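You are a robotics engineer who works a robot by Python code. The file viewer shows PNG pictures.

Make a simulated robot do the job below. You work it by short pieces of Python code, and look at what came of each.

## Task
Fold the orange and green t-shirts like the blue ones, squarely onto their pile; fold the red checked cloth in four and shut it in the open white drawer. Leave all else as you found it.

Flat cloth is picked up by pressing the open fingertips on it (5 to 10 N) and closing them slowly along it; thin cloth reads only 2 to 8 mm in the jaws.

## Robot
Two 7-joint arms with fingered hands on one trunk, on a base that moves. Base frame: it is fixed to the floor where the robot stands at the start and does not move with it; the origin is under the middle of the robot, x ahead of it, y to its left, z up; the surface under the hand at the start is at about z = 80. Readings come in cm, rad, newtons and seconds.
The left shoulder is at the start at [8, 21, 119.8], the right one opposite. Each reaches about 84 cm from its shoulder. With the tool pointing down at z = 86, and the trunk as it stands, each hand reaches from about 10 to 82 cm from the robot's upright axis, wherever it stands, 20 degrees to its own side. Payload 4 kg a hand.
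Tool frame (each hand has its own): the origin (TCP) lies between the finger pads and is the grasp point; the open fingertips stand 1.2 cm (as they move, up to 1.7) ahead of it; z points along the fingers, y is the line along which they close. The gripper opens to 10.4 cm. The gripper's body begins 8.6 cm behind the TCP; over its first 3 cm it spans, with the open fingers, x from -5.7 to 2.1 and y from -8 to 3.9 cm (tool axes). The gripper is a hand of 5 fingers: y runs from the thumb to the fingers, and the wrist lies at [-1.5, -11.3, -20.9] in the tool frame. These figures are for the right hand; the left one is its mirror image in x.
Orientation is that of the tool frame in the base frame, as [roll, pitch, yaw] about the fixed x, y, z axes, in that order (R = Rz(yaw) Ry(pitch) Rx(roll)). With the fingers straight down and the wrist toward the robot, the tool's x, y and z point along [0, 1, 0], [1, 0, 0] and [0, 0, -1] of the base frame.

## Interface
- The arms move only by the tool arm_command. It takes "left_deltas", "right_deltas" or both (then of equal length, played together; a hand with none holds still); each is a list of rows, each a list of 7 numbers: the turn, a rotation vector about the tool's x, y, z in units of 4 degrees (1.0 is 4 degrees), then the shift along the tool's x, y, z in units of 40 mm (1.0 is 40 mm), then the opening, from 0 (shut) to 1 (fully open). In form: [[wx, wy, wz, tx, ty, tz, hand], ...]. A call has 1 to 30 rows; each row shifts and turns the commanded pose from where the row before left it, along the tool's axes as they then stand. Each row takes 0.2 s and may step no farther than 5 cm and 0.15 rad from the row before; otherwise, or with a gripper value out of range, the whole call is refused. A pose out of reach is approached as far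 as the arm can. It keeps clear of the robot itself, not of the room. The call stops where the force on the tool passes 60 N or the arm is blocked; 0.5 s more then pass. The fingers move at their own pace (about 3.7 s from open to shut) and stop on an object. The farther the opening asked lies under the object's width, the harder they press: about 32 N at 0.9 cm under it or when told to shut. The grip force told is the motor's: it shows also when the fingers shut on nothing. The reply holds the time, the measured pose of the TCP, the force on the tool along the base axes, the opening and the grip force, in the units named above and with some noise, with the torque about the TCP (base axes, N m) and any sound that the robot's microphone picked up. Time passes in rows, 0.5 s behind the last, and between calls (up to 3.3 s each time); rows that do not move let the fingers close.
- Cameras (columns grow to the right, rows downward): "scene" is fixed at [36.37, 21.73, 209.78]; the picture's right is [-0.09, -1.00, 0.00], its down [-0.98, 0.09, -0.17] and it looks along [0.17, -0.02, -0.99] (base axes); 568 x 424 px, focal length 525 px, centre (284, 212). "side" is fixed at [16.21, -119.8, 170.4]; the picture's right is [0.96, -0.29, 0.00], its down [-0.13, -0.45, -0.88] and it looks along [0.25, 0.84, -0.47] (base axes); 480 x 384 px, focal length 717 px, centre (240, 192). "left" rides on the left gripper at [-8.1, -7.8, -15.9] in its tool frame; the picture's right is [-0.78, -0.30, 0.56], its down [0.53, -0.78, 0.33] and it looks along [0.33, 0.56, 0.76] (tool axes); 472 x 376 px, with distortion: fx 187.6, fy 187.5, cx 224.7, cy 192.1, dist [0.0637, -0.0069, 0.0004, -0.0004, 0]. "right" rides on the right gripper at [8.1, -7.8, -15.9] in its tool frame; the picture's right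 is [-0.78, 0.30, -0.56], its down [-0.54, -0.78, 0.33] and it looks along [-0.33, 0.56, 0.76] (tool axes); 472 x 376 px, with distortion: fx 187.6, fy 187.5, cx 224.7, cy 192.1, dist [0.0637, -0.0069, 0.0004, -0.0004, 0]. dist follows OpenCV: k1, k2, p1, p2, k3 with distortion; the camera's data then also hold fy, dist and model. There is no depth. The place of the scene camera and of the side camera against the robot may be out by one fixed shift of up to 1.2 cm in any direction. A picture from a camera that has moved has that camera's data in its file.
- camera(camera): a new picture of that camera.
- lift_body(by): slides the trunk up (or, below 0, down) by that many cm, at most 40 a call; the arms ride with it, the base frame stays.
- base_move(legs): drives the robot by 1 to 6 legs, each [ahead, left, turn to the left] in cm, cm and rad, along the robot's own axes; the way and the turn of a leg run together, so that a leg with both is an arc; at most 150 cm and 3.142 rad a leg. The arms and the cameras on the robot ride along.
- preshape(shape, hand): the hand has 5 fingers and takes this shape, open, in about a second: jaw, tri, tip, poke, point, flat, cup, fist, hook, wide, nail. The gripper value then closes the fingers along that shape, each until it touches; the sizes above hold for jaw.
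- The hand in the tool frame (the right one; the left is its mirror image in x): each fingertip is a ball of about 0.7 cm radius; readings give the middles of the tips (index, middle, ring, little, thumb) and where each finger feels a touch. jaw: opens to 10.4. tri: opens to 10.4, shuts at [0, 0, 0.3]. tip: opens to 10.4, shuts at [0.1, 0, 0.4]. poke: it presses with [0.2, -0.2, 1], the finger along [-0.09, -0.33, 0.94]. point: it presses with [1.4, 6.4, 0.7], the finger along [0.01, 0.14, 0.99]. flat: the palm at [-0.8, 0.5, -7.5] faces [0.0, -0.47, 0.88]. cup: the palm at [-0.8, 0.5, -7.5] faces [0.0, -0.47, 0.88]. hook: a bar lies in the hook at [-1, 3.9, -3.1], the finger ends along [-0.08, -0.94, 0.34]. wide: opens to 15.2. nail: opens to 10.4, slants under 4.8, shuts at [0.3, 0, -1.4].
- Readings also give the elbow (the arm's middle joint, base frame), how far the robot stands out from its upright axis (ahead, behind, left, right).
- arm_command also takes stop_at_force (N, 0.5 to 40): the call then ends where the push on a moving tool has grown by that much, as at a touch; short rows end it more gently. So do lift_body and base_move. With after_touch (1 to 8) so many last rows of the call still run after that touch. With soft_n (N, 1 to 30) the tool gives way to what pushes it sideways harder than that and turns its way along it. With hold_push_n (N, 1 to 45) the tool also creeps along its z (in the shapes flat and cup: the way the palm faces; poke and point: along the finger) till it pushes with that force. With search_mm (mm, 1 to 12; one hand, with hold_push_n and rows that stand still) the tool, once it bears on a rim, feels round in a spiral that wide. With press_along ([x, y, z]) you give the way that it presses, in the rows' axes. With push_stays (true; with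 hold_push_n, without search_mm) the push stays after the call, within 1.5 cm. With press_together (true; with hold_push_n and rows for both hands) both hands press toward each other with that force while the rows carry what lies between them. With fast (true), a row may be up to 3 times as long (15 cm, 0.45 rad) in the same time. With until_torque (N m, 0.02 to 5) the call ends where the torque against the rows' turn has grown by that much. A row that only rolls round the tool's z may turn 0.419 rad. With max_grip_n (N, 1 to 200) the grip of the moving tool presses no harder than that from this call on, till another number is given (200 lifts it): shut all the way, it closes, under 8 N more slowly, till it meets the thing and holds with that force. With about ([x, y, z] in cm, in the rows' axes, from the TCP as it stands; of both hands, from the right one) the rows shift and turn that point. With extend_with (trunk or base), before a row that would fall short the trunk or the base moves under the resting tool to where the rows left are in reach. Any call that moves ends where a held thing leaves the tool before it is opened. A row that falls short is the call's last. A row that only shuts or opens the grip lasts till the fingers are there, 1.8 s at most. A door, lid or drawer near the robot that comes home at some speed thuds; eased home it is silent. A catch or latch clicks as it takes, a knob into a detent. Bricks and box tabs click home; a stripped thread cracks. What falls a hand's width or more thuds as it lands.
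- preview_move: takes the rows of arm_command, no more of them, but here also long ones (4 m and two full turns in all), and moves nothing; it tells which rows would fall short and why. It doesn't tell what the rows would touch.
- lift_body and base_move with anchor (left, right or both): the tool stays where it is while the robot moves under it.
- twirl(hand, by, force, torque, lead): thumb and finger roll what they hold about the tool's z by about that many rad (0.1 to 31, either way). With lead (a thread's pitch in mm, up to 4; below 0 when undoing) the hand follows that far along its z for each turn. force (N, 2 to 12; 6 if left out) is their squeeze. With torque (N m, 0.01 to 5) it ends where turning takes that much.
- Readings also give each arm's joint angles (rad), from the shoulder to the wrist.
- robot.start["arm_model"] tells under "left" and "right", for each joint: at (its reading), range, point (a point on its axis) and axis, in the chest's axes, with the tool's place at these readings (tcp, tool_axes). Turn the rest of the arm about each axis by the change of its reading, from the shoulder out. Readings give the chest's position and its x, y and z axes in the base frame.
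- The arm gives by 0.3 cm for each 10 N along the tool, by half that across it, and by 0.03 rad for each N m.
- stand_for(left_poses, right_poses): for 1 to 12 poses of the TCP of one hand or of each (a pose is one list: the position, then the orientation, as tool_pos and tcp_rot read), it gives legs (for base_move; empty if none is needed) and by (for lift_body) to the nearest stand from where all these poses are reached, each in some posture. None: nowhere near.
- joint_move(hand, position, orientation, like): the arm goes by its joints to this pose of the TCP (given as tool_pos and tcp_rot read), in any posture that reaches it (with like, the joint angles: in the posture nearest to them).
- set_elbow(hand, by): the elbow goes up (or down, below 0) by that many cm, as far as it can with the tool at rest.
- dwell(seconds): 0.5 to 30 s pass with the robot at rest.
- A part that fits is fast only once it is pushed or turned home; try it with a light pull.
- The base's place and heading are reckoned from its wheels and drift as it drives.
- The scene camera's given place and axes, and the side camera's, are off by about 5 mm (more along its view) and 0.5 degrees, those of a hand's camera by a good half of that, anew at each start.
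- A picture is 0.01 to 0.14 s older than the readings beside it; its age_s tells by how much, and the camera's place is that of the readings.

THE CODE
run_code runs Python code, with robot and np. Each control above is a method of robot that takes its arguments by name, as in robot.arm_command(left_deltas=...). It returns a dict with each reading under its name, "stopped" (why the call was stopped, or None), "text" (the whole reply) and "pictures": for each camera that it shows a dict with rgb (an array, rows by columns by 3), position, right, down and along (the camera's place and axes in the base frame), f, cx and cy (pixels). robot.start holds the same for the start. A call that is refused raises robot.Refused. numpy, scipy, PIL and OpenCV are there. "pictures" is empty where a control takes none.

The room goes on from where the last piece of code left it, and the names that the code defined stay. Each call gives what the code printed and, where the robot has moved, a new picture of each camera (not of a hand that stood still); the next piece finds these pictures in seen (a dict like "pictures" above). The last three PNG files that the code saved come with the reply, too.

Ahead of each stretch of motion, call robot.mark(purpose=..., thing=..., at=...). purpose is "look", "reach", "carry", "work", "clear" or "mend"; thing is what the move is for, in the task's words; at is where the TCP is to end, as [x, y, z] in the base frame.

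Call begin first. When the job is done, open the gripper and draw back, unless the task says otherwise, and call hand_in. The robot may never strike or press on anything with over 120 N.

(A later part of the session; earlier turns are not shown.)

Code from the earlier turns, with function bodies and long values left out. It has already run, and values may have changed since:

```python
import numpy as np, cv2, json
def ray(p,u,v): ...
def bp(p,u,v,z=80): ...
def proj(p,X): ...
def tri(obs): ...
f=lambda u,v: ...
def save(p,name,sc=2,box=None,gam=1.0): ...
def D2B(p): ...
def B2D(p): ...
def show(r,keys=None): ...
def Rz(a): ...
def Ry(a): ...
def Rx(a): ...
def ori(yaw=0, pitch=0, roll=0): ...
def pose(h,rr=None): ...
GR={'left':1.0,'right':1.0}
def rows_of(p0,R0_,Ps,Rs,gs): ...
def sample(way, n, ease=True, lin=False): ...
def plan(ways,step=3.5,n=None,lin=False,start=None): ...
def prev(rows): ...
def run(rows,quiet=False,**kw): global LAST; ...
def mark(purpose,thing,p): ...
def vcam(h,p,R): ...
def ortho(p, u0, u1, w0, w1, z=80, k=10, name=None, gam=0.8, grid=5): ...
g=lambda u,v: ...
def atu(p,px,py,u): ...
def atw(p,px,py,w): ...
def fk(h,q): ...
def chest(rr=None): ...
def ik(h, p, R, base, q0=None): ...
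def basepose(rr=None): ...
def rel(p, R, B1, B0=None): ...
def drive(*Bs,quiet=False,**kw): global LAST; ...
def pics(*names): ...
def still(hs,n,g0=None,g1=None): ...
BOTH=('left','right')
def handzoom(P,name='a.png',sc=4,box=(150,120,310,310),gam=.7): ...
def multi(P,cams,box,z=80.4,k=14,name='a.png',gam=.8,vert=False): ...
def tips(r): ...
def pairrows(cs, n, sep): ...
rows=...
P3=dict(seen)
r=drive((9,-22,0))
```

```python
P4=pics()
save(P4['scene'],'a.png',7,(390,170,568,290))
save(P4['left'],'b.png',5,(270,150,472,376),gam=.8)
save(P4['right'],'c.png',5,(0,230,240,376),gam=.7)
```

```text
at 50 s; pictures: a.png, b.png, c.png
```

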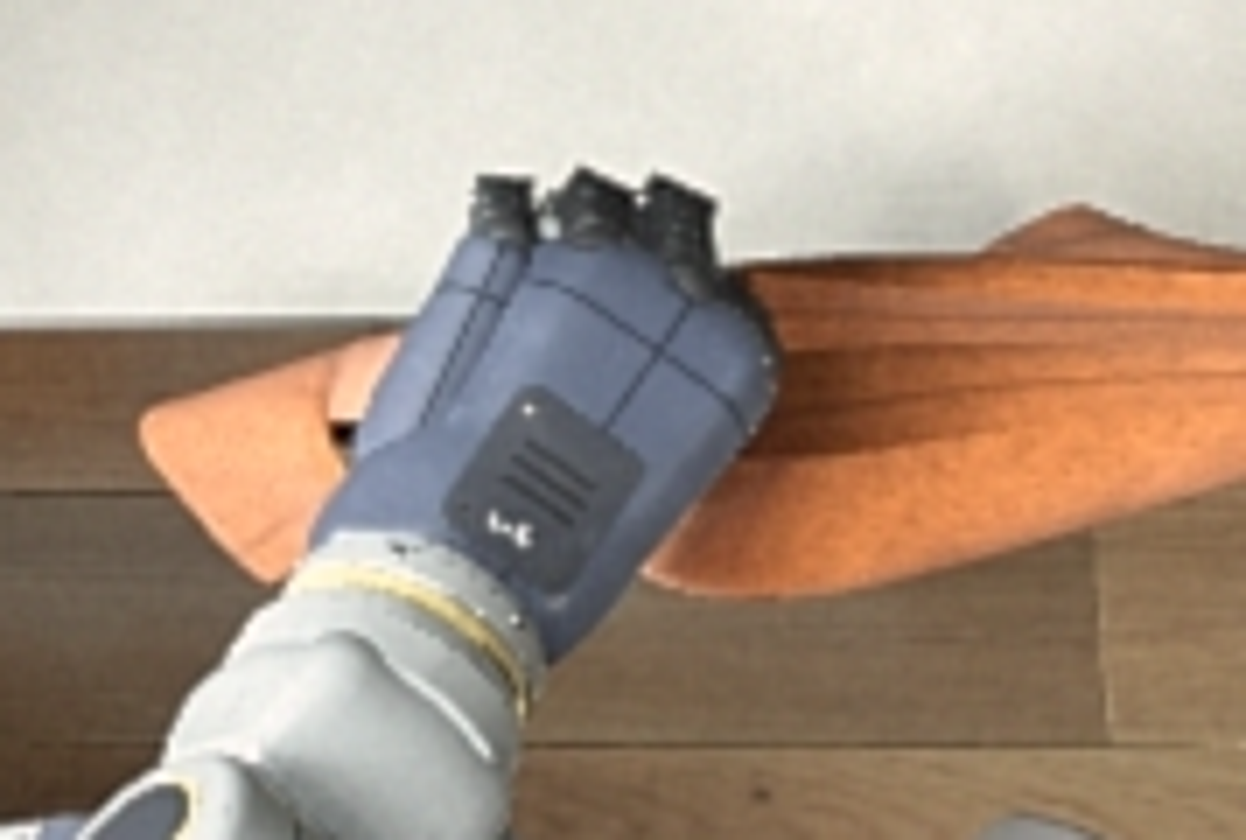

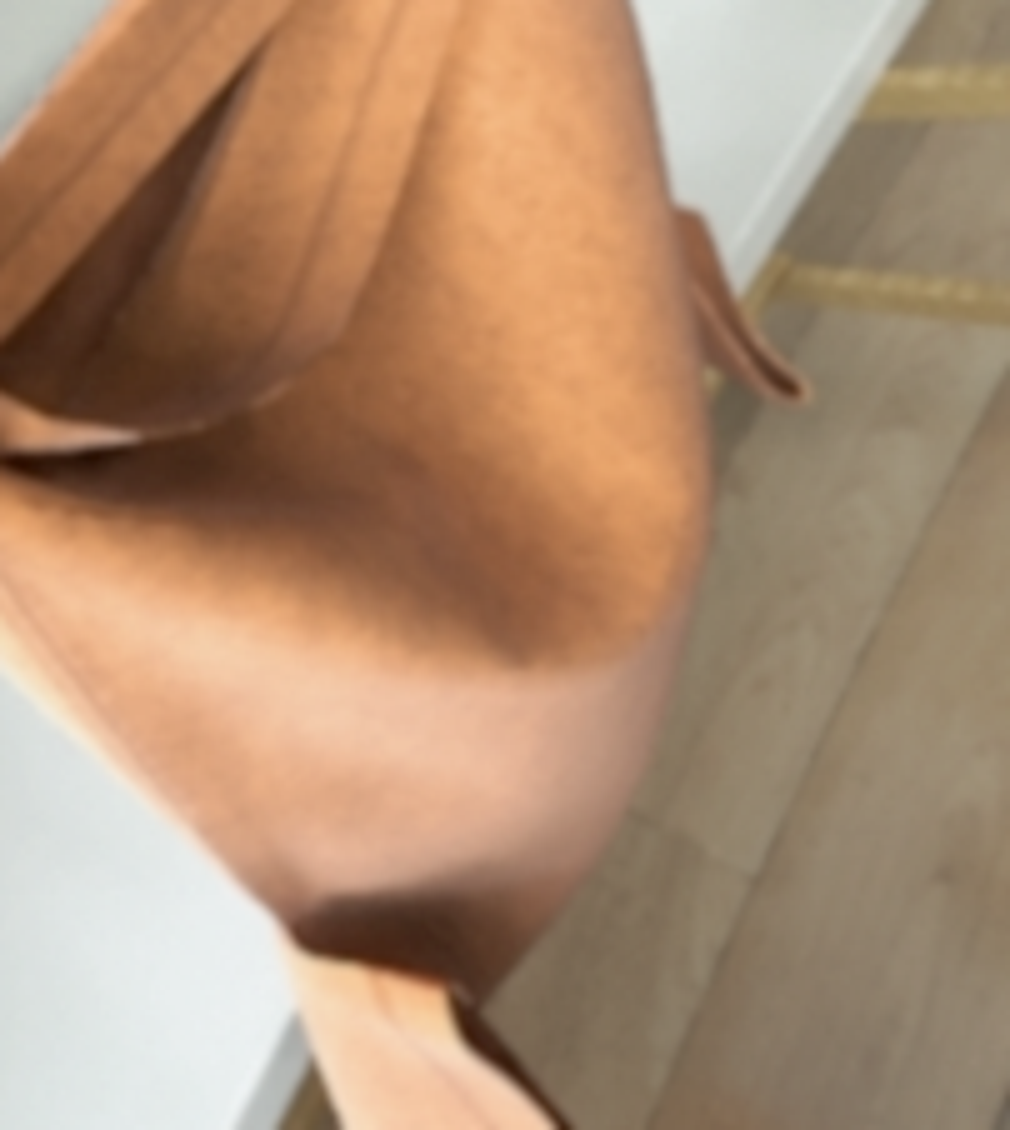

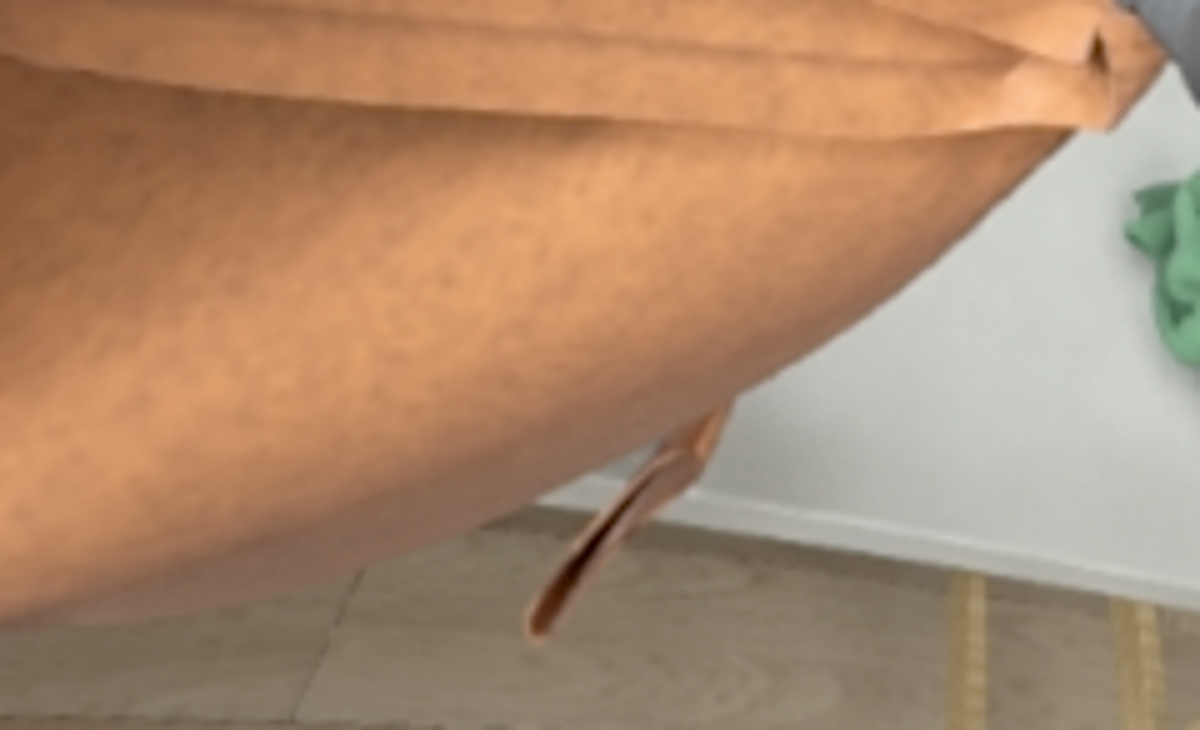

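```python
mark('work','orange t-shirt',[42,-34,116])
r=drive((2,-22,0));tips(r)
```

```text
stopped None t 51.5 base [-0.14, -21.87, -0.095] chest [0.03, -21.87, 119.85] out [44.0, 27.0, 43.0, 30.0]
left D [ 42.05  -9.75 115.86] rot [2.581, 0.001, 0.839] F [-1.4, -1.8, -0.2] w 0.06 gf 31.7 elb [26.18 13.97 99.4 ] q [0.707, 0.883, -0.419, 2.384, 1.108, -1.689, 0.225]
right D [ 42.08 -34.1  115.71] rot [2.588, 0.009, 1.363] F [-0.6, 1.4, -0.9] w 0.24 gf 32.1 elb [ 24.04 -27.42  98.3 ] q [-0.822, 0.836, 0.11, 2.445, -0.918, -1.963, -0.176]
base D [  1.96 -21.78   0.06]
['left_fingertips: [[-0.8, 0.79, 0.4], [1.32, 0.66, 0.25], [2.75, 0.23, -0.09], [4.33, 0.35, -1.24], [-0.01, -0.02, 0.11]]', 'right_fingertips: [[0.87, 1.31, 0.51], [-1.13, 0.69, 0.31], [-2.74, 0.47, -0.02], [-4.19, 0.5, -1.22], [0.34, 0.39, -0.22]]']
at 52 s; pictures: scene, right, left, side
```

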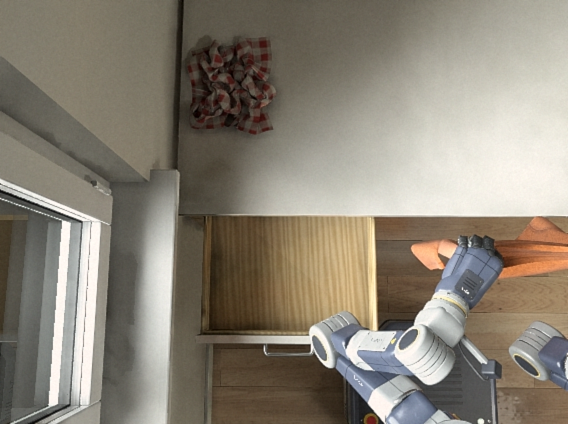

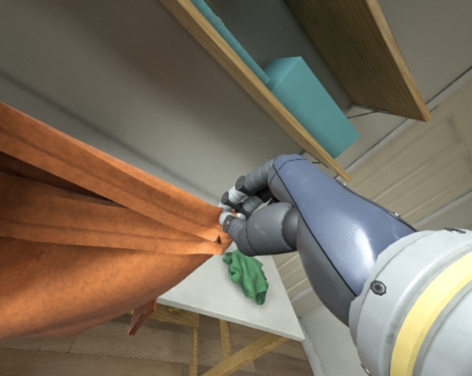

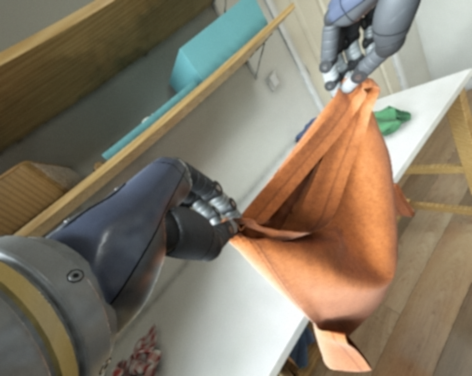

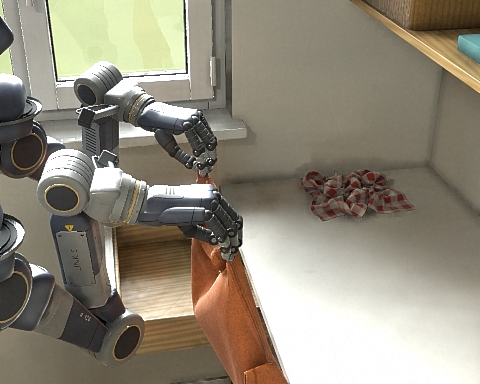

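```python
rows=pairrows([([45,-22,102],-90,ori(-35,20),ori(-8,20)),([52,-22,93],-90,ori(-40,10),ori(-12,10)),([61,-22,90],-90,ori(-42,5),ori(-14,5))],15,24.6)
prev(rows)
mark('work','orange t-shirt',[89,-34,90])
r=run(rows)
if not r['stopped']: r=drive((30,-22,0))
tips(r)
```

```text
every row is in reach
left fingertips at the last pose, as now bent (base frame): [[59.8, -16.7, 89.7], [61.3, -15.2, 89.8], [61.9, -13.8, 90.1], [63.2, -12.8, 91.3], [59.8, -15.5, 90.0]]
right fingertips at the last pose, as now bent (base frame): [[59.0, -39.6, 89.6], [57.7, -41.3, 89.8], [56.9, -42.8, 90.0], [56.4, -44.1, 91.2], [57.9, -39.9, 90.2]]
stopped None t 58.4 base [-0.13, -21.87, -0.095] chest [0.2, -21.92, 119.8] out [64.0, 27.0, 38.0, 30.0]
left D [61.01 -9.74 90.06] rot [3.053, 0.003, 0.743] F [-0.7, -0.8, -1.2] w 0.05 gf 32.1 elb [26.52  9.39 96.9 ] q [0.489, 0.754, -0.737, 1.41, 0.81, -1.285, -0.401]
right D [ 61.03 -34.38  89.99] rot [3.053, 0.002, 1.234] F [-1.2, 1.9, -1.2] w 0.24 gf 31.5 elb [ 21.9  -32.35  94.3 ] q [-0.656, 0.614, 0.56, 1.543, -0.529, -1.337, 0.23]
stopped None t 61.3 base [27.62, -25.31, -0.097] chest [27.85, -25.02, 119.8] out [64.0, 27.0, 38.0, 30.0]
left D [ 88.82 -10.16  90.06] rot [3.051, 0.002, 0.745] F [-1.0, -1.1, -0.4] w 0.05 gf 31.3 elb [54.29  8.94 96.9 ] q [0.49, 0.752, -0.737, 1.414, 0.808, -1.285, -0.401]
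right D [ 88.84 -34.77  90.04] rot [3.049, 0.002, 1.234] F [0.2, 1.7, -0.9] w 0.24 gf 32.2 elb [ 49.67 -32.79  94.3 ] q [-0.658, 0.613, 0.56, 1.546, -0.527, -1.337, 0.23]
base D [ 29.92 -22.55  -0.06]
['left_fingertips: [[-0.8, 0.79, 0.4], [1.32, 0.66, 0.25], [2.75, 0.23, -0.09], [4.33, 0.35, -1.24], [-0.01, 0.1, 0.04]]', 'right_fingertips: [[0.87, 1.31, 0.51], [-1.13, 0.69, 0.31], [-2.74, 0.47, -0.02], [-4.19, 0.5, -1.22], [0.34, 0.39, -0.22]]']
at 61 s; pictures: scene, right, left, side
```

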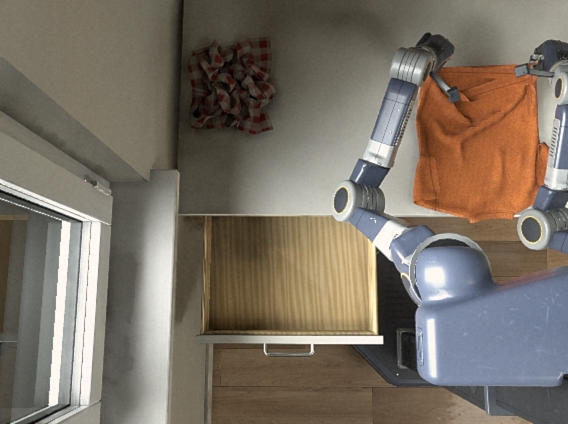

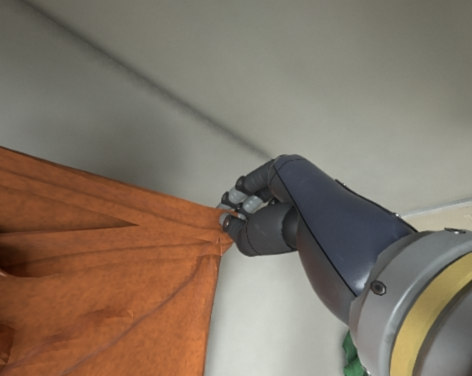

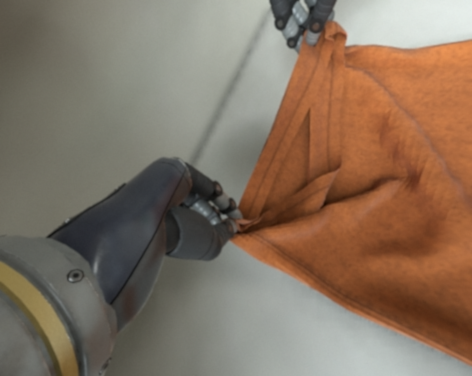

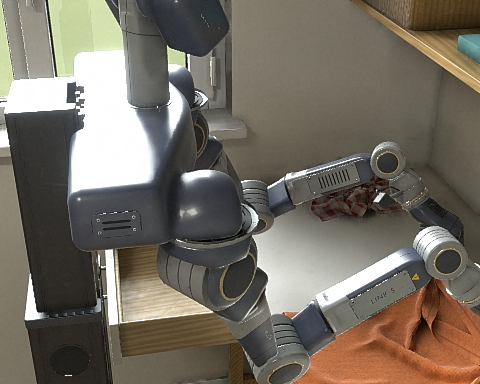

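```python
P5=dict(seen)
ortho(P5['scene'],45,105,-48,8,z=81,k=18,name='a.png',grid=5)
save(P5['side'],'b.png',6,(270,260,480,384))
```

```text
at 61 s; pictures: a.png, b.png
```

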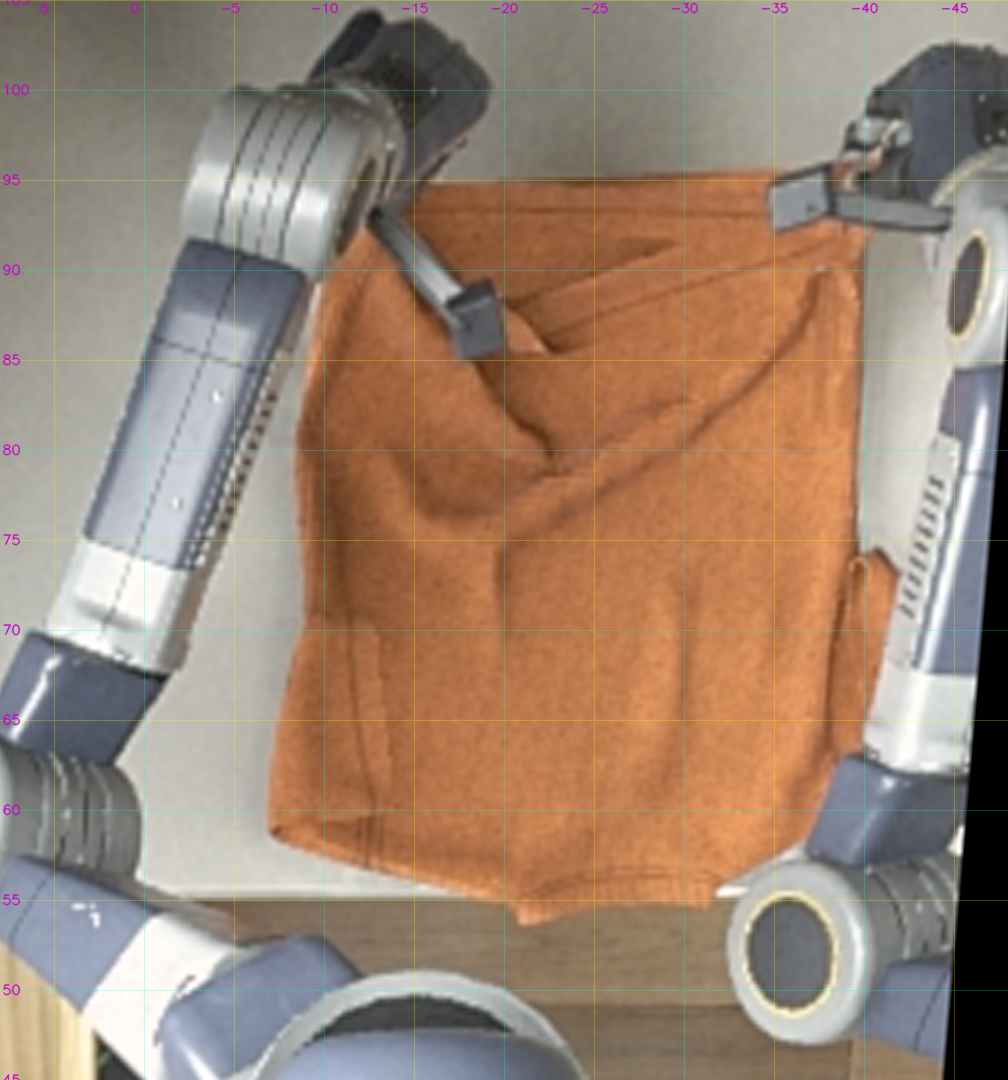

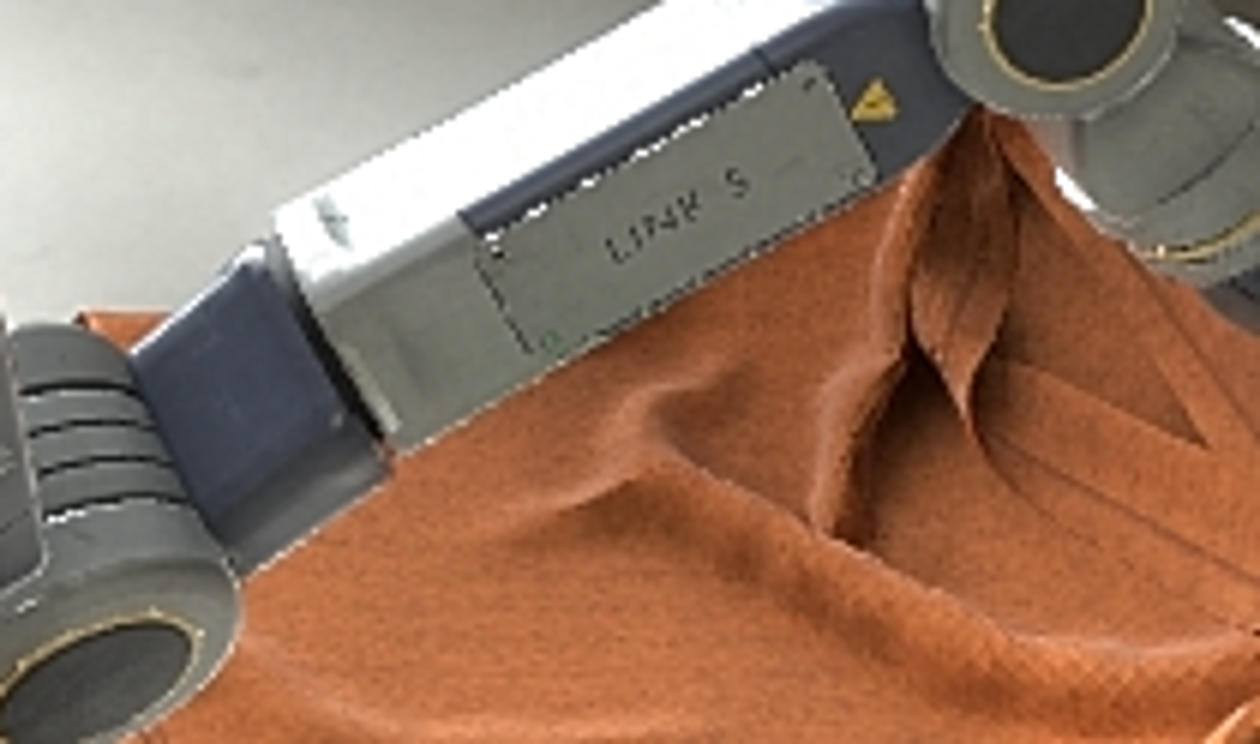

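```python
rows=pairrows([([94,-23.3,86.5],-90,ori(-42,0),ori(-14,0)),([96.5,-24,82.6],-90,ori(-42,-6),ori(-14,-6))],8,25.0)
prev(rows)
mark('work','orange t-shirt',[96.5,-36.5,82.6])
r=run(rows)
mark('clear','orange t-shirt',[97,-42,95])
pl,Rl=pose('left');pr,Rr=pose('right')
a=still(BOTH,5,0,.35);r=run(a,quiet=True)
rows=plan({'left':[(pl+[1.5,1,3],Rl,.45),(pl+[-3,9,13],ori(-42,0),.45)],'right':[(pr+[1.5,-1,3],Rr,.45),(pr+[-3,-10,13],ori(0,0),.45)]},step=3)
r=run(rows)
P=pics()
ortho(P['scene'],50,112,-48,8,z=80.6,k=16,name='a.png')
```

```text
every row is in reach
left fingertips at the last pose, as now bent (base frame): [[95.0, -21.8, 82.1], [96.4, -20.3, 82.3], [97.2, -19.0, 82.6], [98.6, -18.2, 83.8], [95.1, -20.7, 82.6]]
right fingertips at the last pose, as now bent (base frame): [[94.1, -45.2, 82.0], [92.9, -46.8, 82.2], [92.0, -48.4, 82.6], [91.8, -49.8, 83.7], [93.1, -45.4, 82.8]]
stopped None t 64.0 base [27.62, -25.31, -0.097] chest [27.96, -25.06, 119.8] out [73.0, 27.0, 34.0, 29.0]
left D [ 96.58 -11.48  82.59] rot [-3.033, 0.002, 0.74] F [-0.7, -1.2, -0.1] w 0.05 gf 32.1 elb [ 61.86   4.45 102.7 ] q [0.183, 1.014, -0.716, 0.71, 0.855, -1.11, -0.534]
right D [ 96.56 -36.5   82.57] rot [-3.04, 0.0, 1.234] F [-0.3, 2.1, 0.0] w 0.24 gf 31.8 elb [ 57.4  -33.75  99.1 ] q [-0.405, 0.869, 0.564, 0.923, -0.536, -1.159, 0.215]
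stopped None t 68.3 base [27.62, -25.31, -0.097] chest [27.94, -25.05, 119.78] out [71.0, 27.0, 41.0, 30.0]
left D [93.48 -2.34 95.54] rot [3.14, -0.002, 0.744] F [-0.9, -0.8, -0.2] w 4.45 gf 0.1 elb [ 59.27  11.53 103.1 ] q [0.492, 1.035, -0.653, 1.133, 0.944, -1.424, -0.532]
right D [ 93.51 -46.47  95.57] rot [-3.138, -0.002, 1.471] F [0.4, 1.9, -1.4] w 4.58 gf 0.1 elb [ 59.56 -36.36 100.2 ] q [-0.26, 0.916, 0.609, 1.347, -0.291, -1.497, -0.375]
at 68 s; pictures: scene, right, left, side, a.png
```

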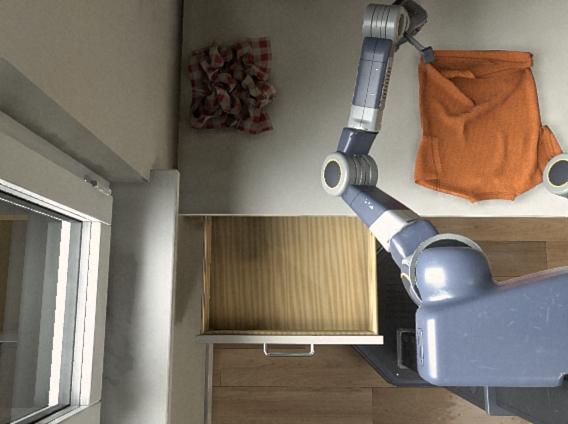

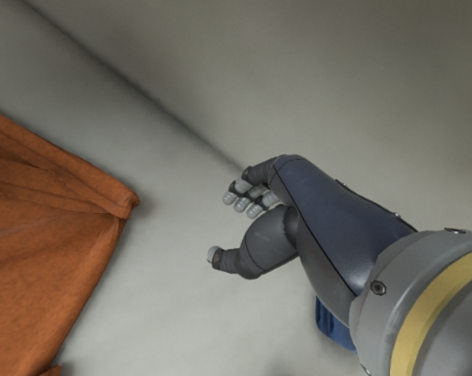

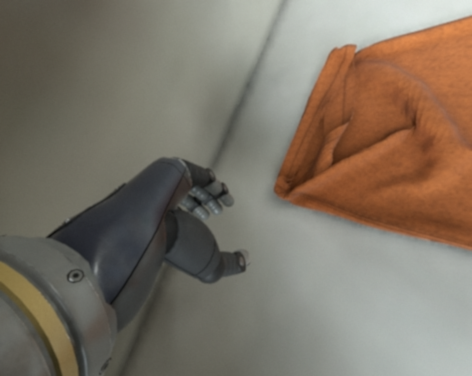

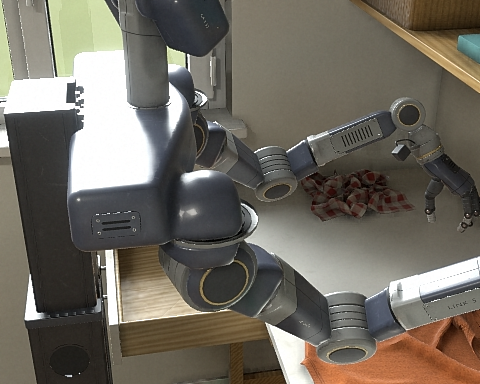

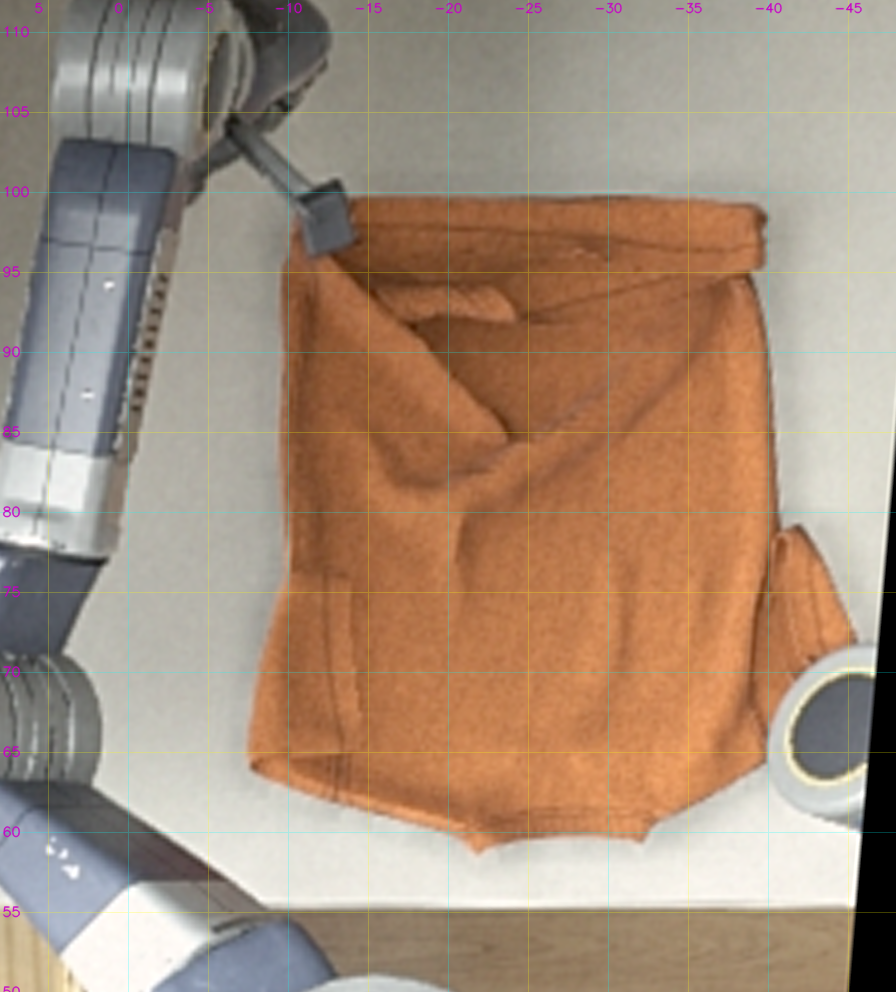

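```python
P6=P
save(P['left'],'a.png',6,(255,20,472,230),gam=.8)
save(P['right'],'b.png',5,(0,100,180,376),gam=.7)
multi(P,['left','right'],(76,104,-45,-5),z=81,k=19,name='c.png')
```

```text
at 68 s; pictures: a.png, b.png, c.png
```

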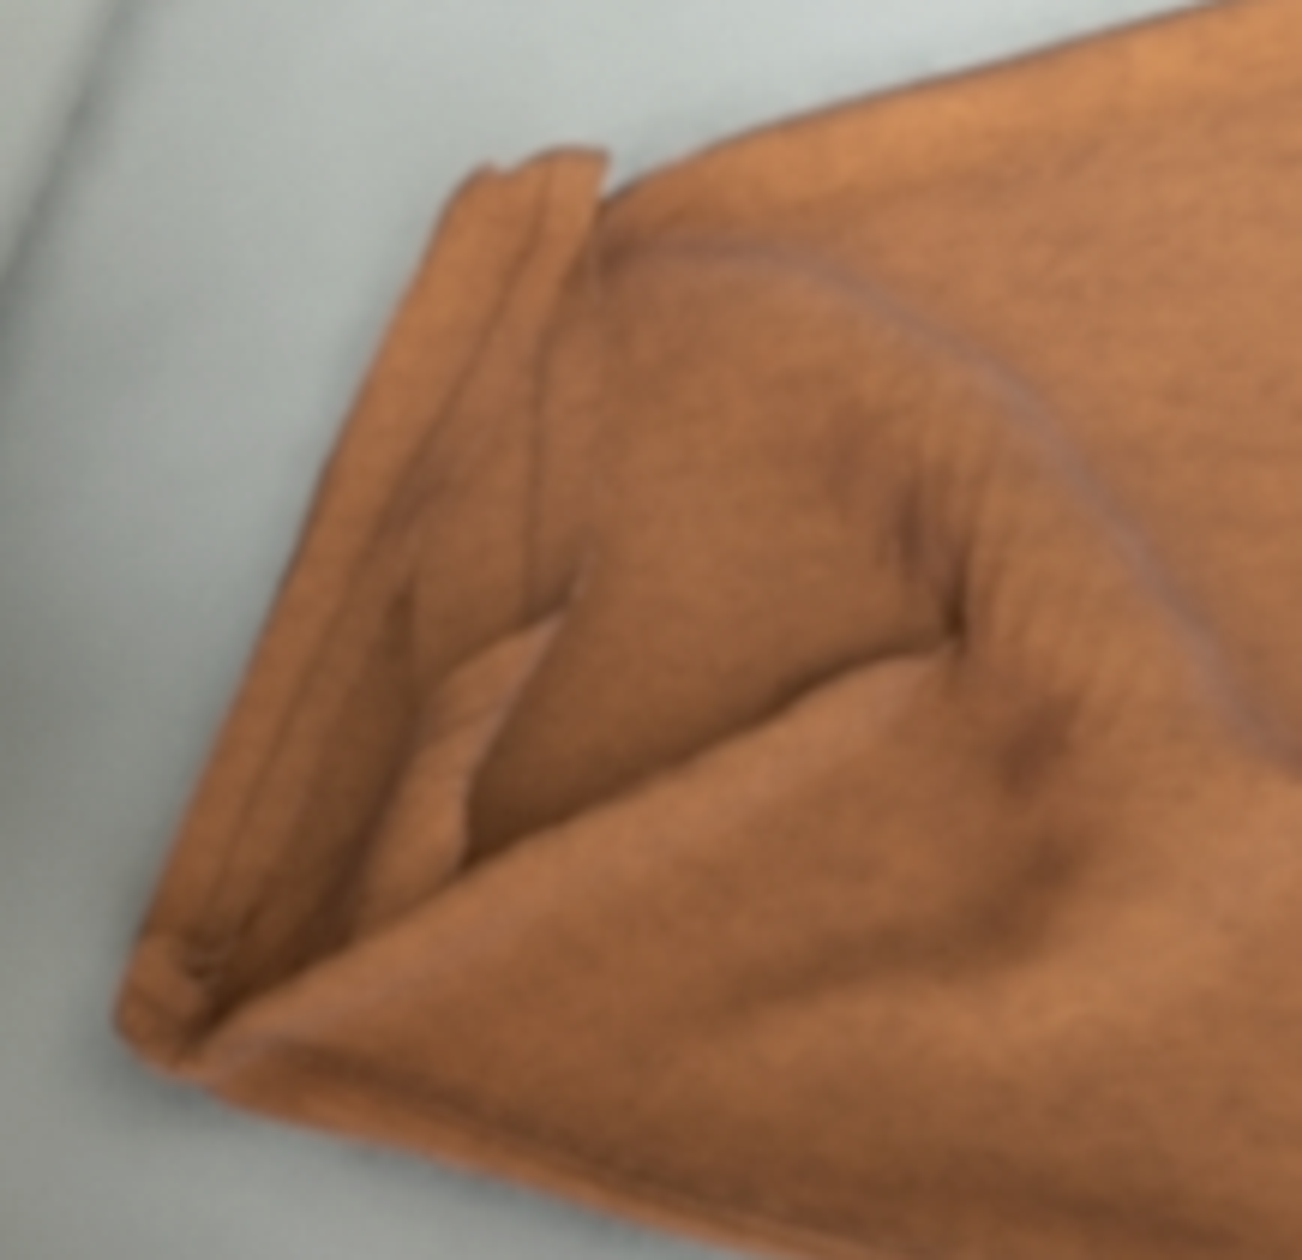

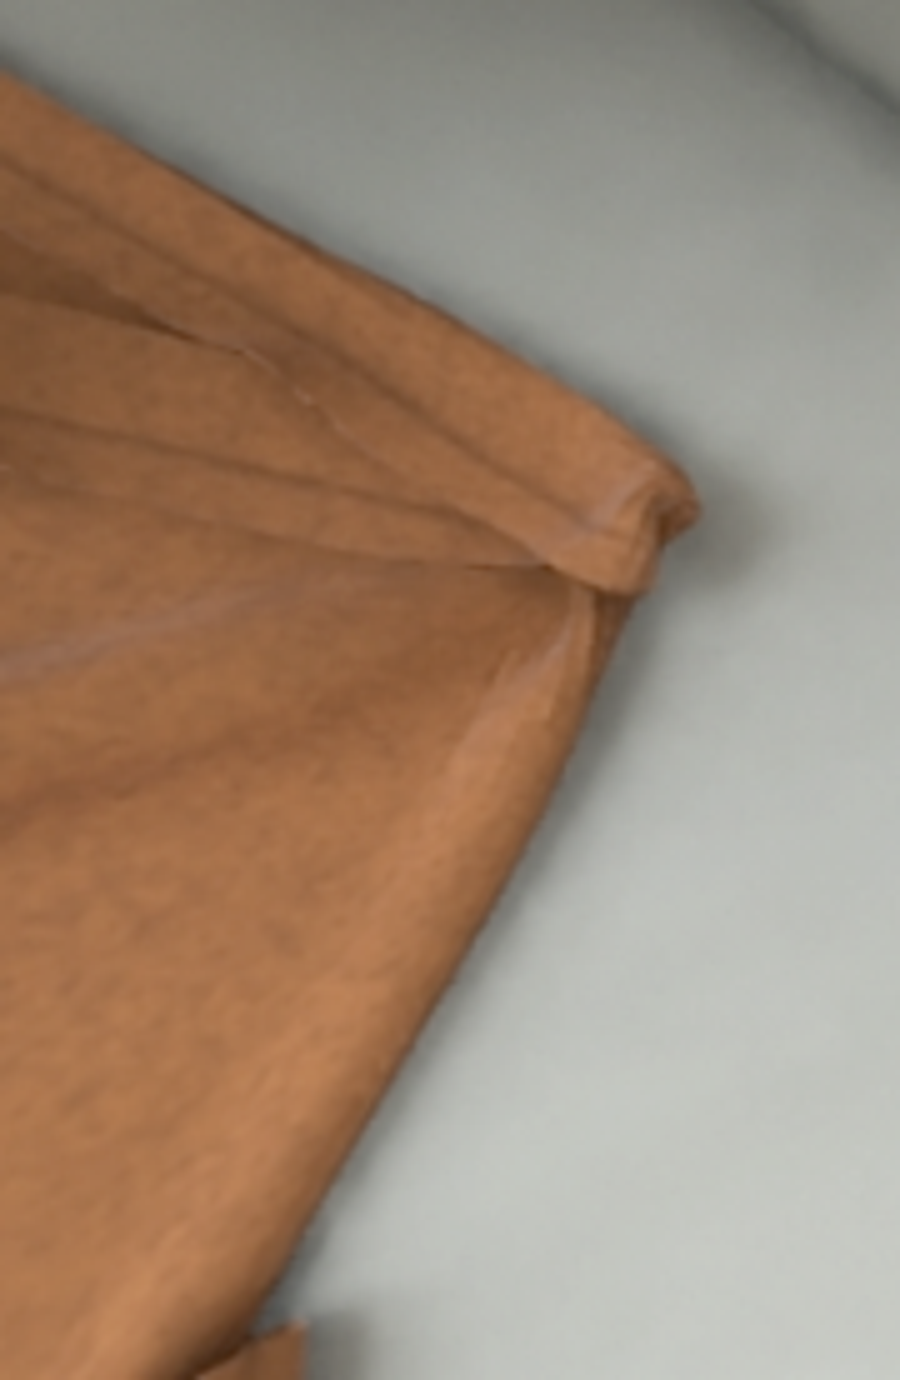

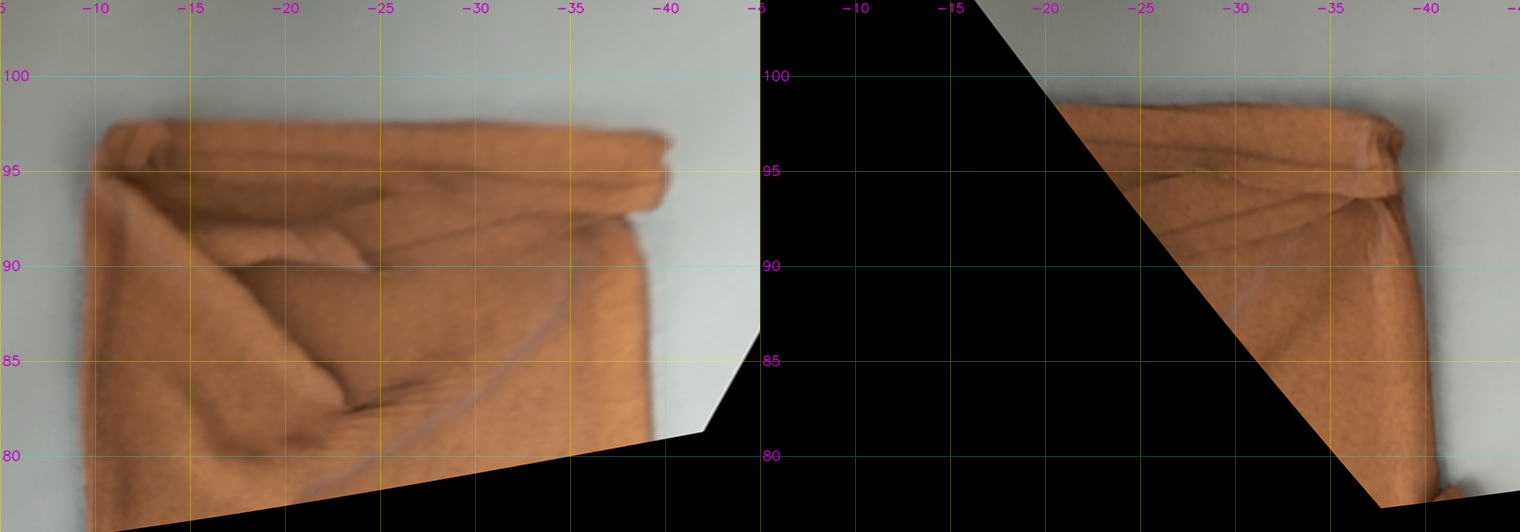

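```python
def tipoff(h,which,g):
    y=0.75+5.15*g; sx=1 if h=='right' else -1
    return {'im':np.array([-.25*sx,y,.4]),'i':np.array([.6*sx,y,.4]),'t':np.array([0,-y,.3]),'c':np.zeros(3)}[which]
def at_tip(h,xy,R,zc,which='im',g=None):
    # TCP so that the tip's underside is at height zc over xy
    g=GR[h] if g is None else g
    return np.array([xy[0],xy[1],zc+.7])-R@tipoff(h,which,g)
Rl=ori(-12,-9);Rr=ori(5,-9)
tl=at_tip('left',(96.2,-12.2),Rl,81.6,g=.4);tr=at_tip('right',(95.0,-37.2),Rr,81.6,g=.4);print(tl,tr)
rows=plan({'left':[(tl+[0,1.5,4],Rl,.4),(tl,Rl,.4)],'right':[(tr+[0,-1.5,4],Rr,.4),(tr,Rr,.4)]},step=2.6)
ex=plan({'left':[(tl+[6,1,-1.3],Rl)],'right':[(tr+[7,-5.5,-1.3],Rr)]},n=2,start={'left':(tl,Rl),'right':(tr,Rr)})
prev({h:rows[h]+ex[h] for h in BOTH})
mark('mend','orange t-shirt',tr)
r=run(rows)
P=pics('left','right');handzoom(P)
```

```text
[ 93.49 -11.88  83.13] [ 92.28 -37.19  83.13]
every row is in reach
left fingertips at the last pose, as now bent (base frame): [[100.6, -21.9, 81.0], [101.1, -20.3, 81.0], [101.7, -18.8, 81.4], [102.6, -17.4, 82.6], [95.0, -19.6, 82.1]]
right fingertips at the last pose, as now bent (base frame): [[97.7, -51.5, 81.0], [97.8, -53.2, 81.0], [97.8, -54.9, 81.4], [98.2, -56.4, 82.5], [91.7, -52.0, 82.0]]
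stopped None t 70.6 base [27.62, -25.31, -0.097] chest [27.93, -25.07, 119.82] out [71.0, 27.0, 35.0, 30.0]
left D [ 93.47 -11.98  83.19] rot [-2.986, 0.0, 1.262] F [0.5, 0.0, 0.0] w 4.27 gf 0.1 elb [ 59.6    4.94 100.  ] q [0.216, 0.897, -0.798, 1.021, 0.482, -1.23, 0.248]
right D [ 92.36 -37.25  83.09] rot [-2.986, 0.0, 1.562] F [0.2, 0.2, 0.7] w 4.28 gf 0.1 elb [ 55.75 -34.32  97.5 ] q [-0.407, 0.785, 0.607, 1.122, -0.311, -1.309, -0.239]
at 71 s; pictures: scene, right, left, side, a.png
```

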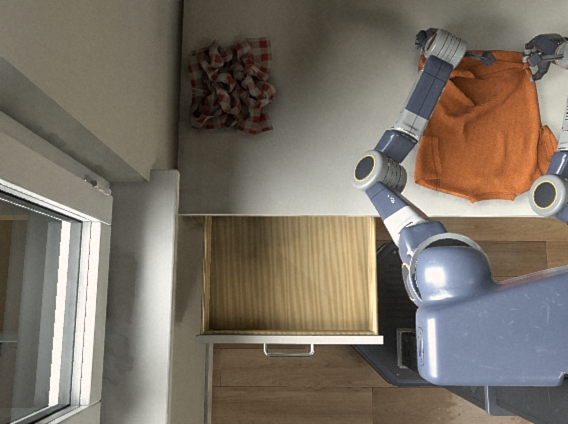

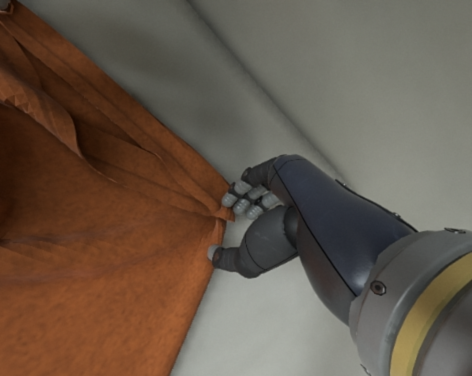

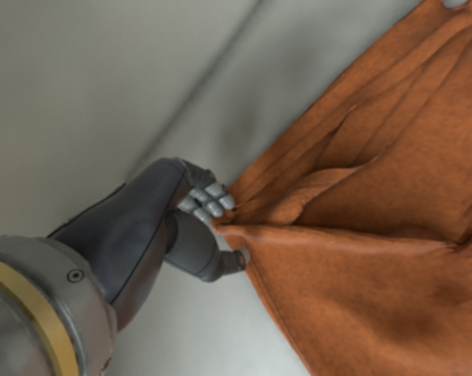

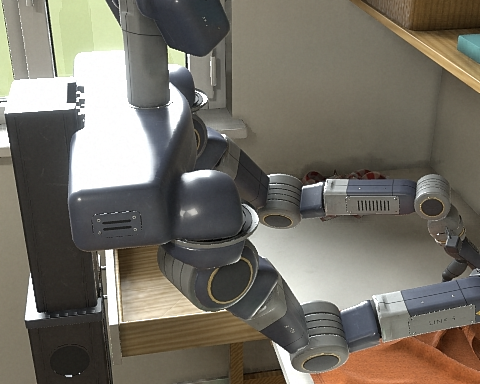

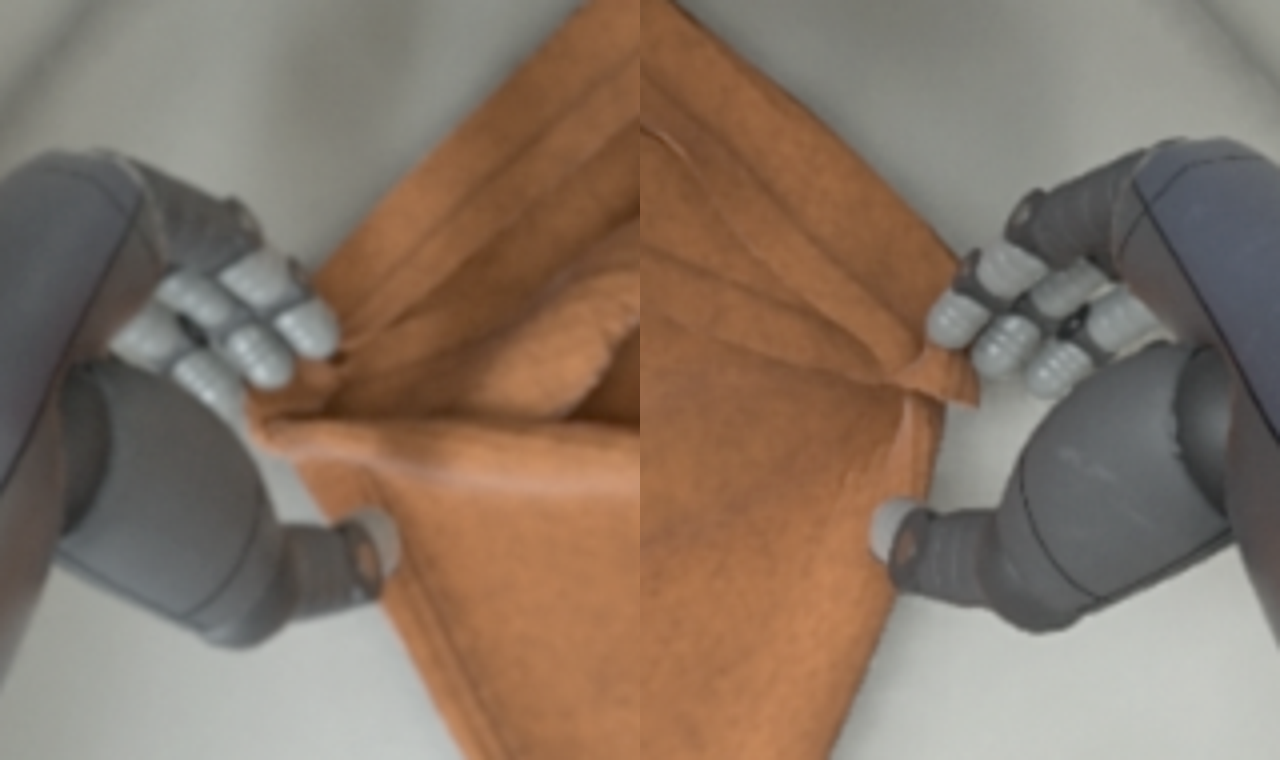

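```python
def wipe(ds,n,press=6,force=4,**kw):
    rows={}
    for h,d in ds.items():
        p,R=pose(h);t=R.T@np.array([d[0],d[1],0.])/4/n
        rows[h]=[[0,0,0,0,0,0,GR[h]]]*press+[[0,0,0,*map(float,t),GR[h]]]*n
    return run(rows,hold_push_n=force,**kw)
mark('mend','orange t-shirt',[99.5,-41.5,81.8])
r=run(plan({'left':[(tl+[-.7,.4,-.7],Rl)],'right':[(tr+[-.6,.9,-.7],Rr)]},n=2),quiet=True)
r=wipe({'left':(6.5,1.0),'right':(7.5,-5.5)},12,press=6,force=4)
P=pics();handzoom(P)
```

```text
stopped None t 75.6 base [27.62, -25.31, -0.097] chest [27.82, -25.08, 119.82] out [76.0, 27.0, 32.0, 28.0]
left D [ 99.21 -10.57  81.76] rot [-2.986, 0.007, 1.266] F [-2.1, -2.5, 4.5] w 4.19 gf 0.1 elb [ 63.06   2.36 103.8 ] q [0.093, 1.059, -0.721, 0.595, 0.576, -1.042, 0.093]
right D [ 99.1  -41.62  81.87] rot [-2.988, -0.005, 1.566] F [-0.2, 3.9, 3.3] w 4.25 gf 0.1 elb [ 61.63 -38.07 102.2 ] q [-0.175, 1.002, 0.571, 0.665, -0.333, -1.108, -0.29]
at 76 s; pictures: scene, right, left, side, a.png
```

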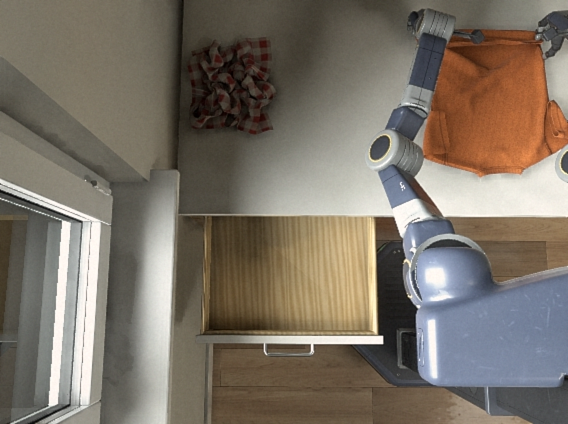

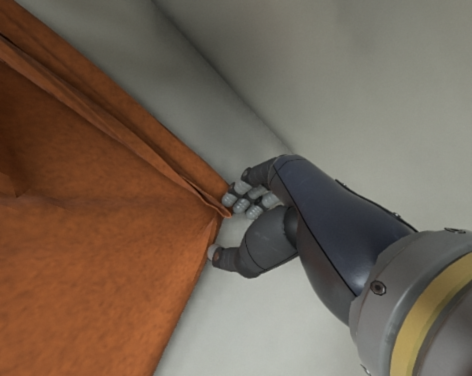

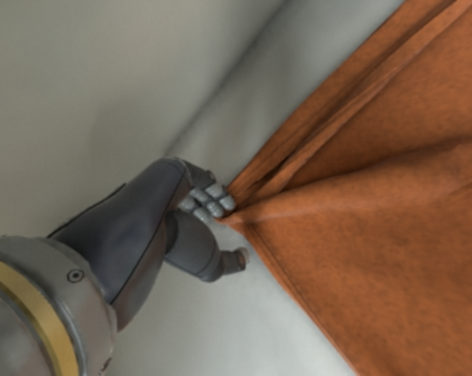

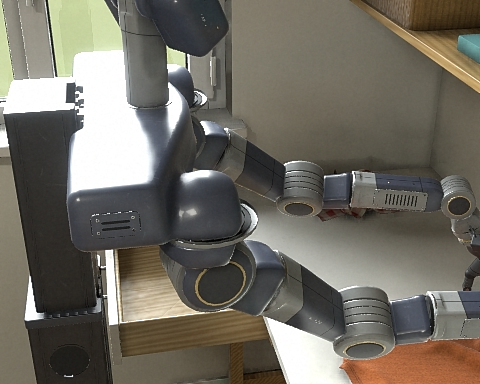

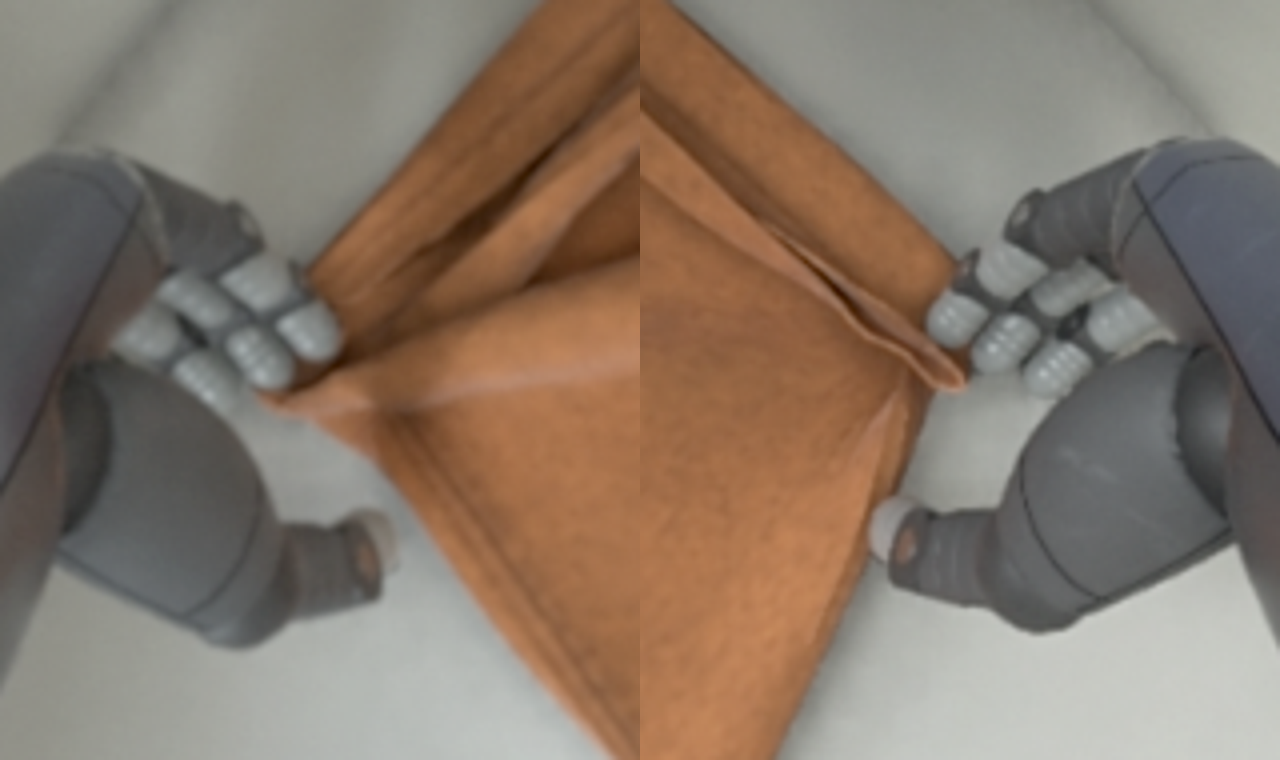

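```python
P7=P
multi(P,['left','right'],(82,110,-48,-5),z=80.8,k=18,name='a.png')
ortho(P['scene'],55,112,-48,0,z=80.6,k=16,name='b.png');
```

```text
at 76 s; pictures: a.png, b.png
```

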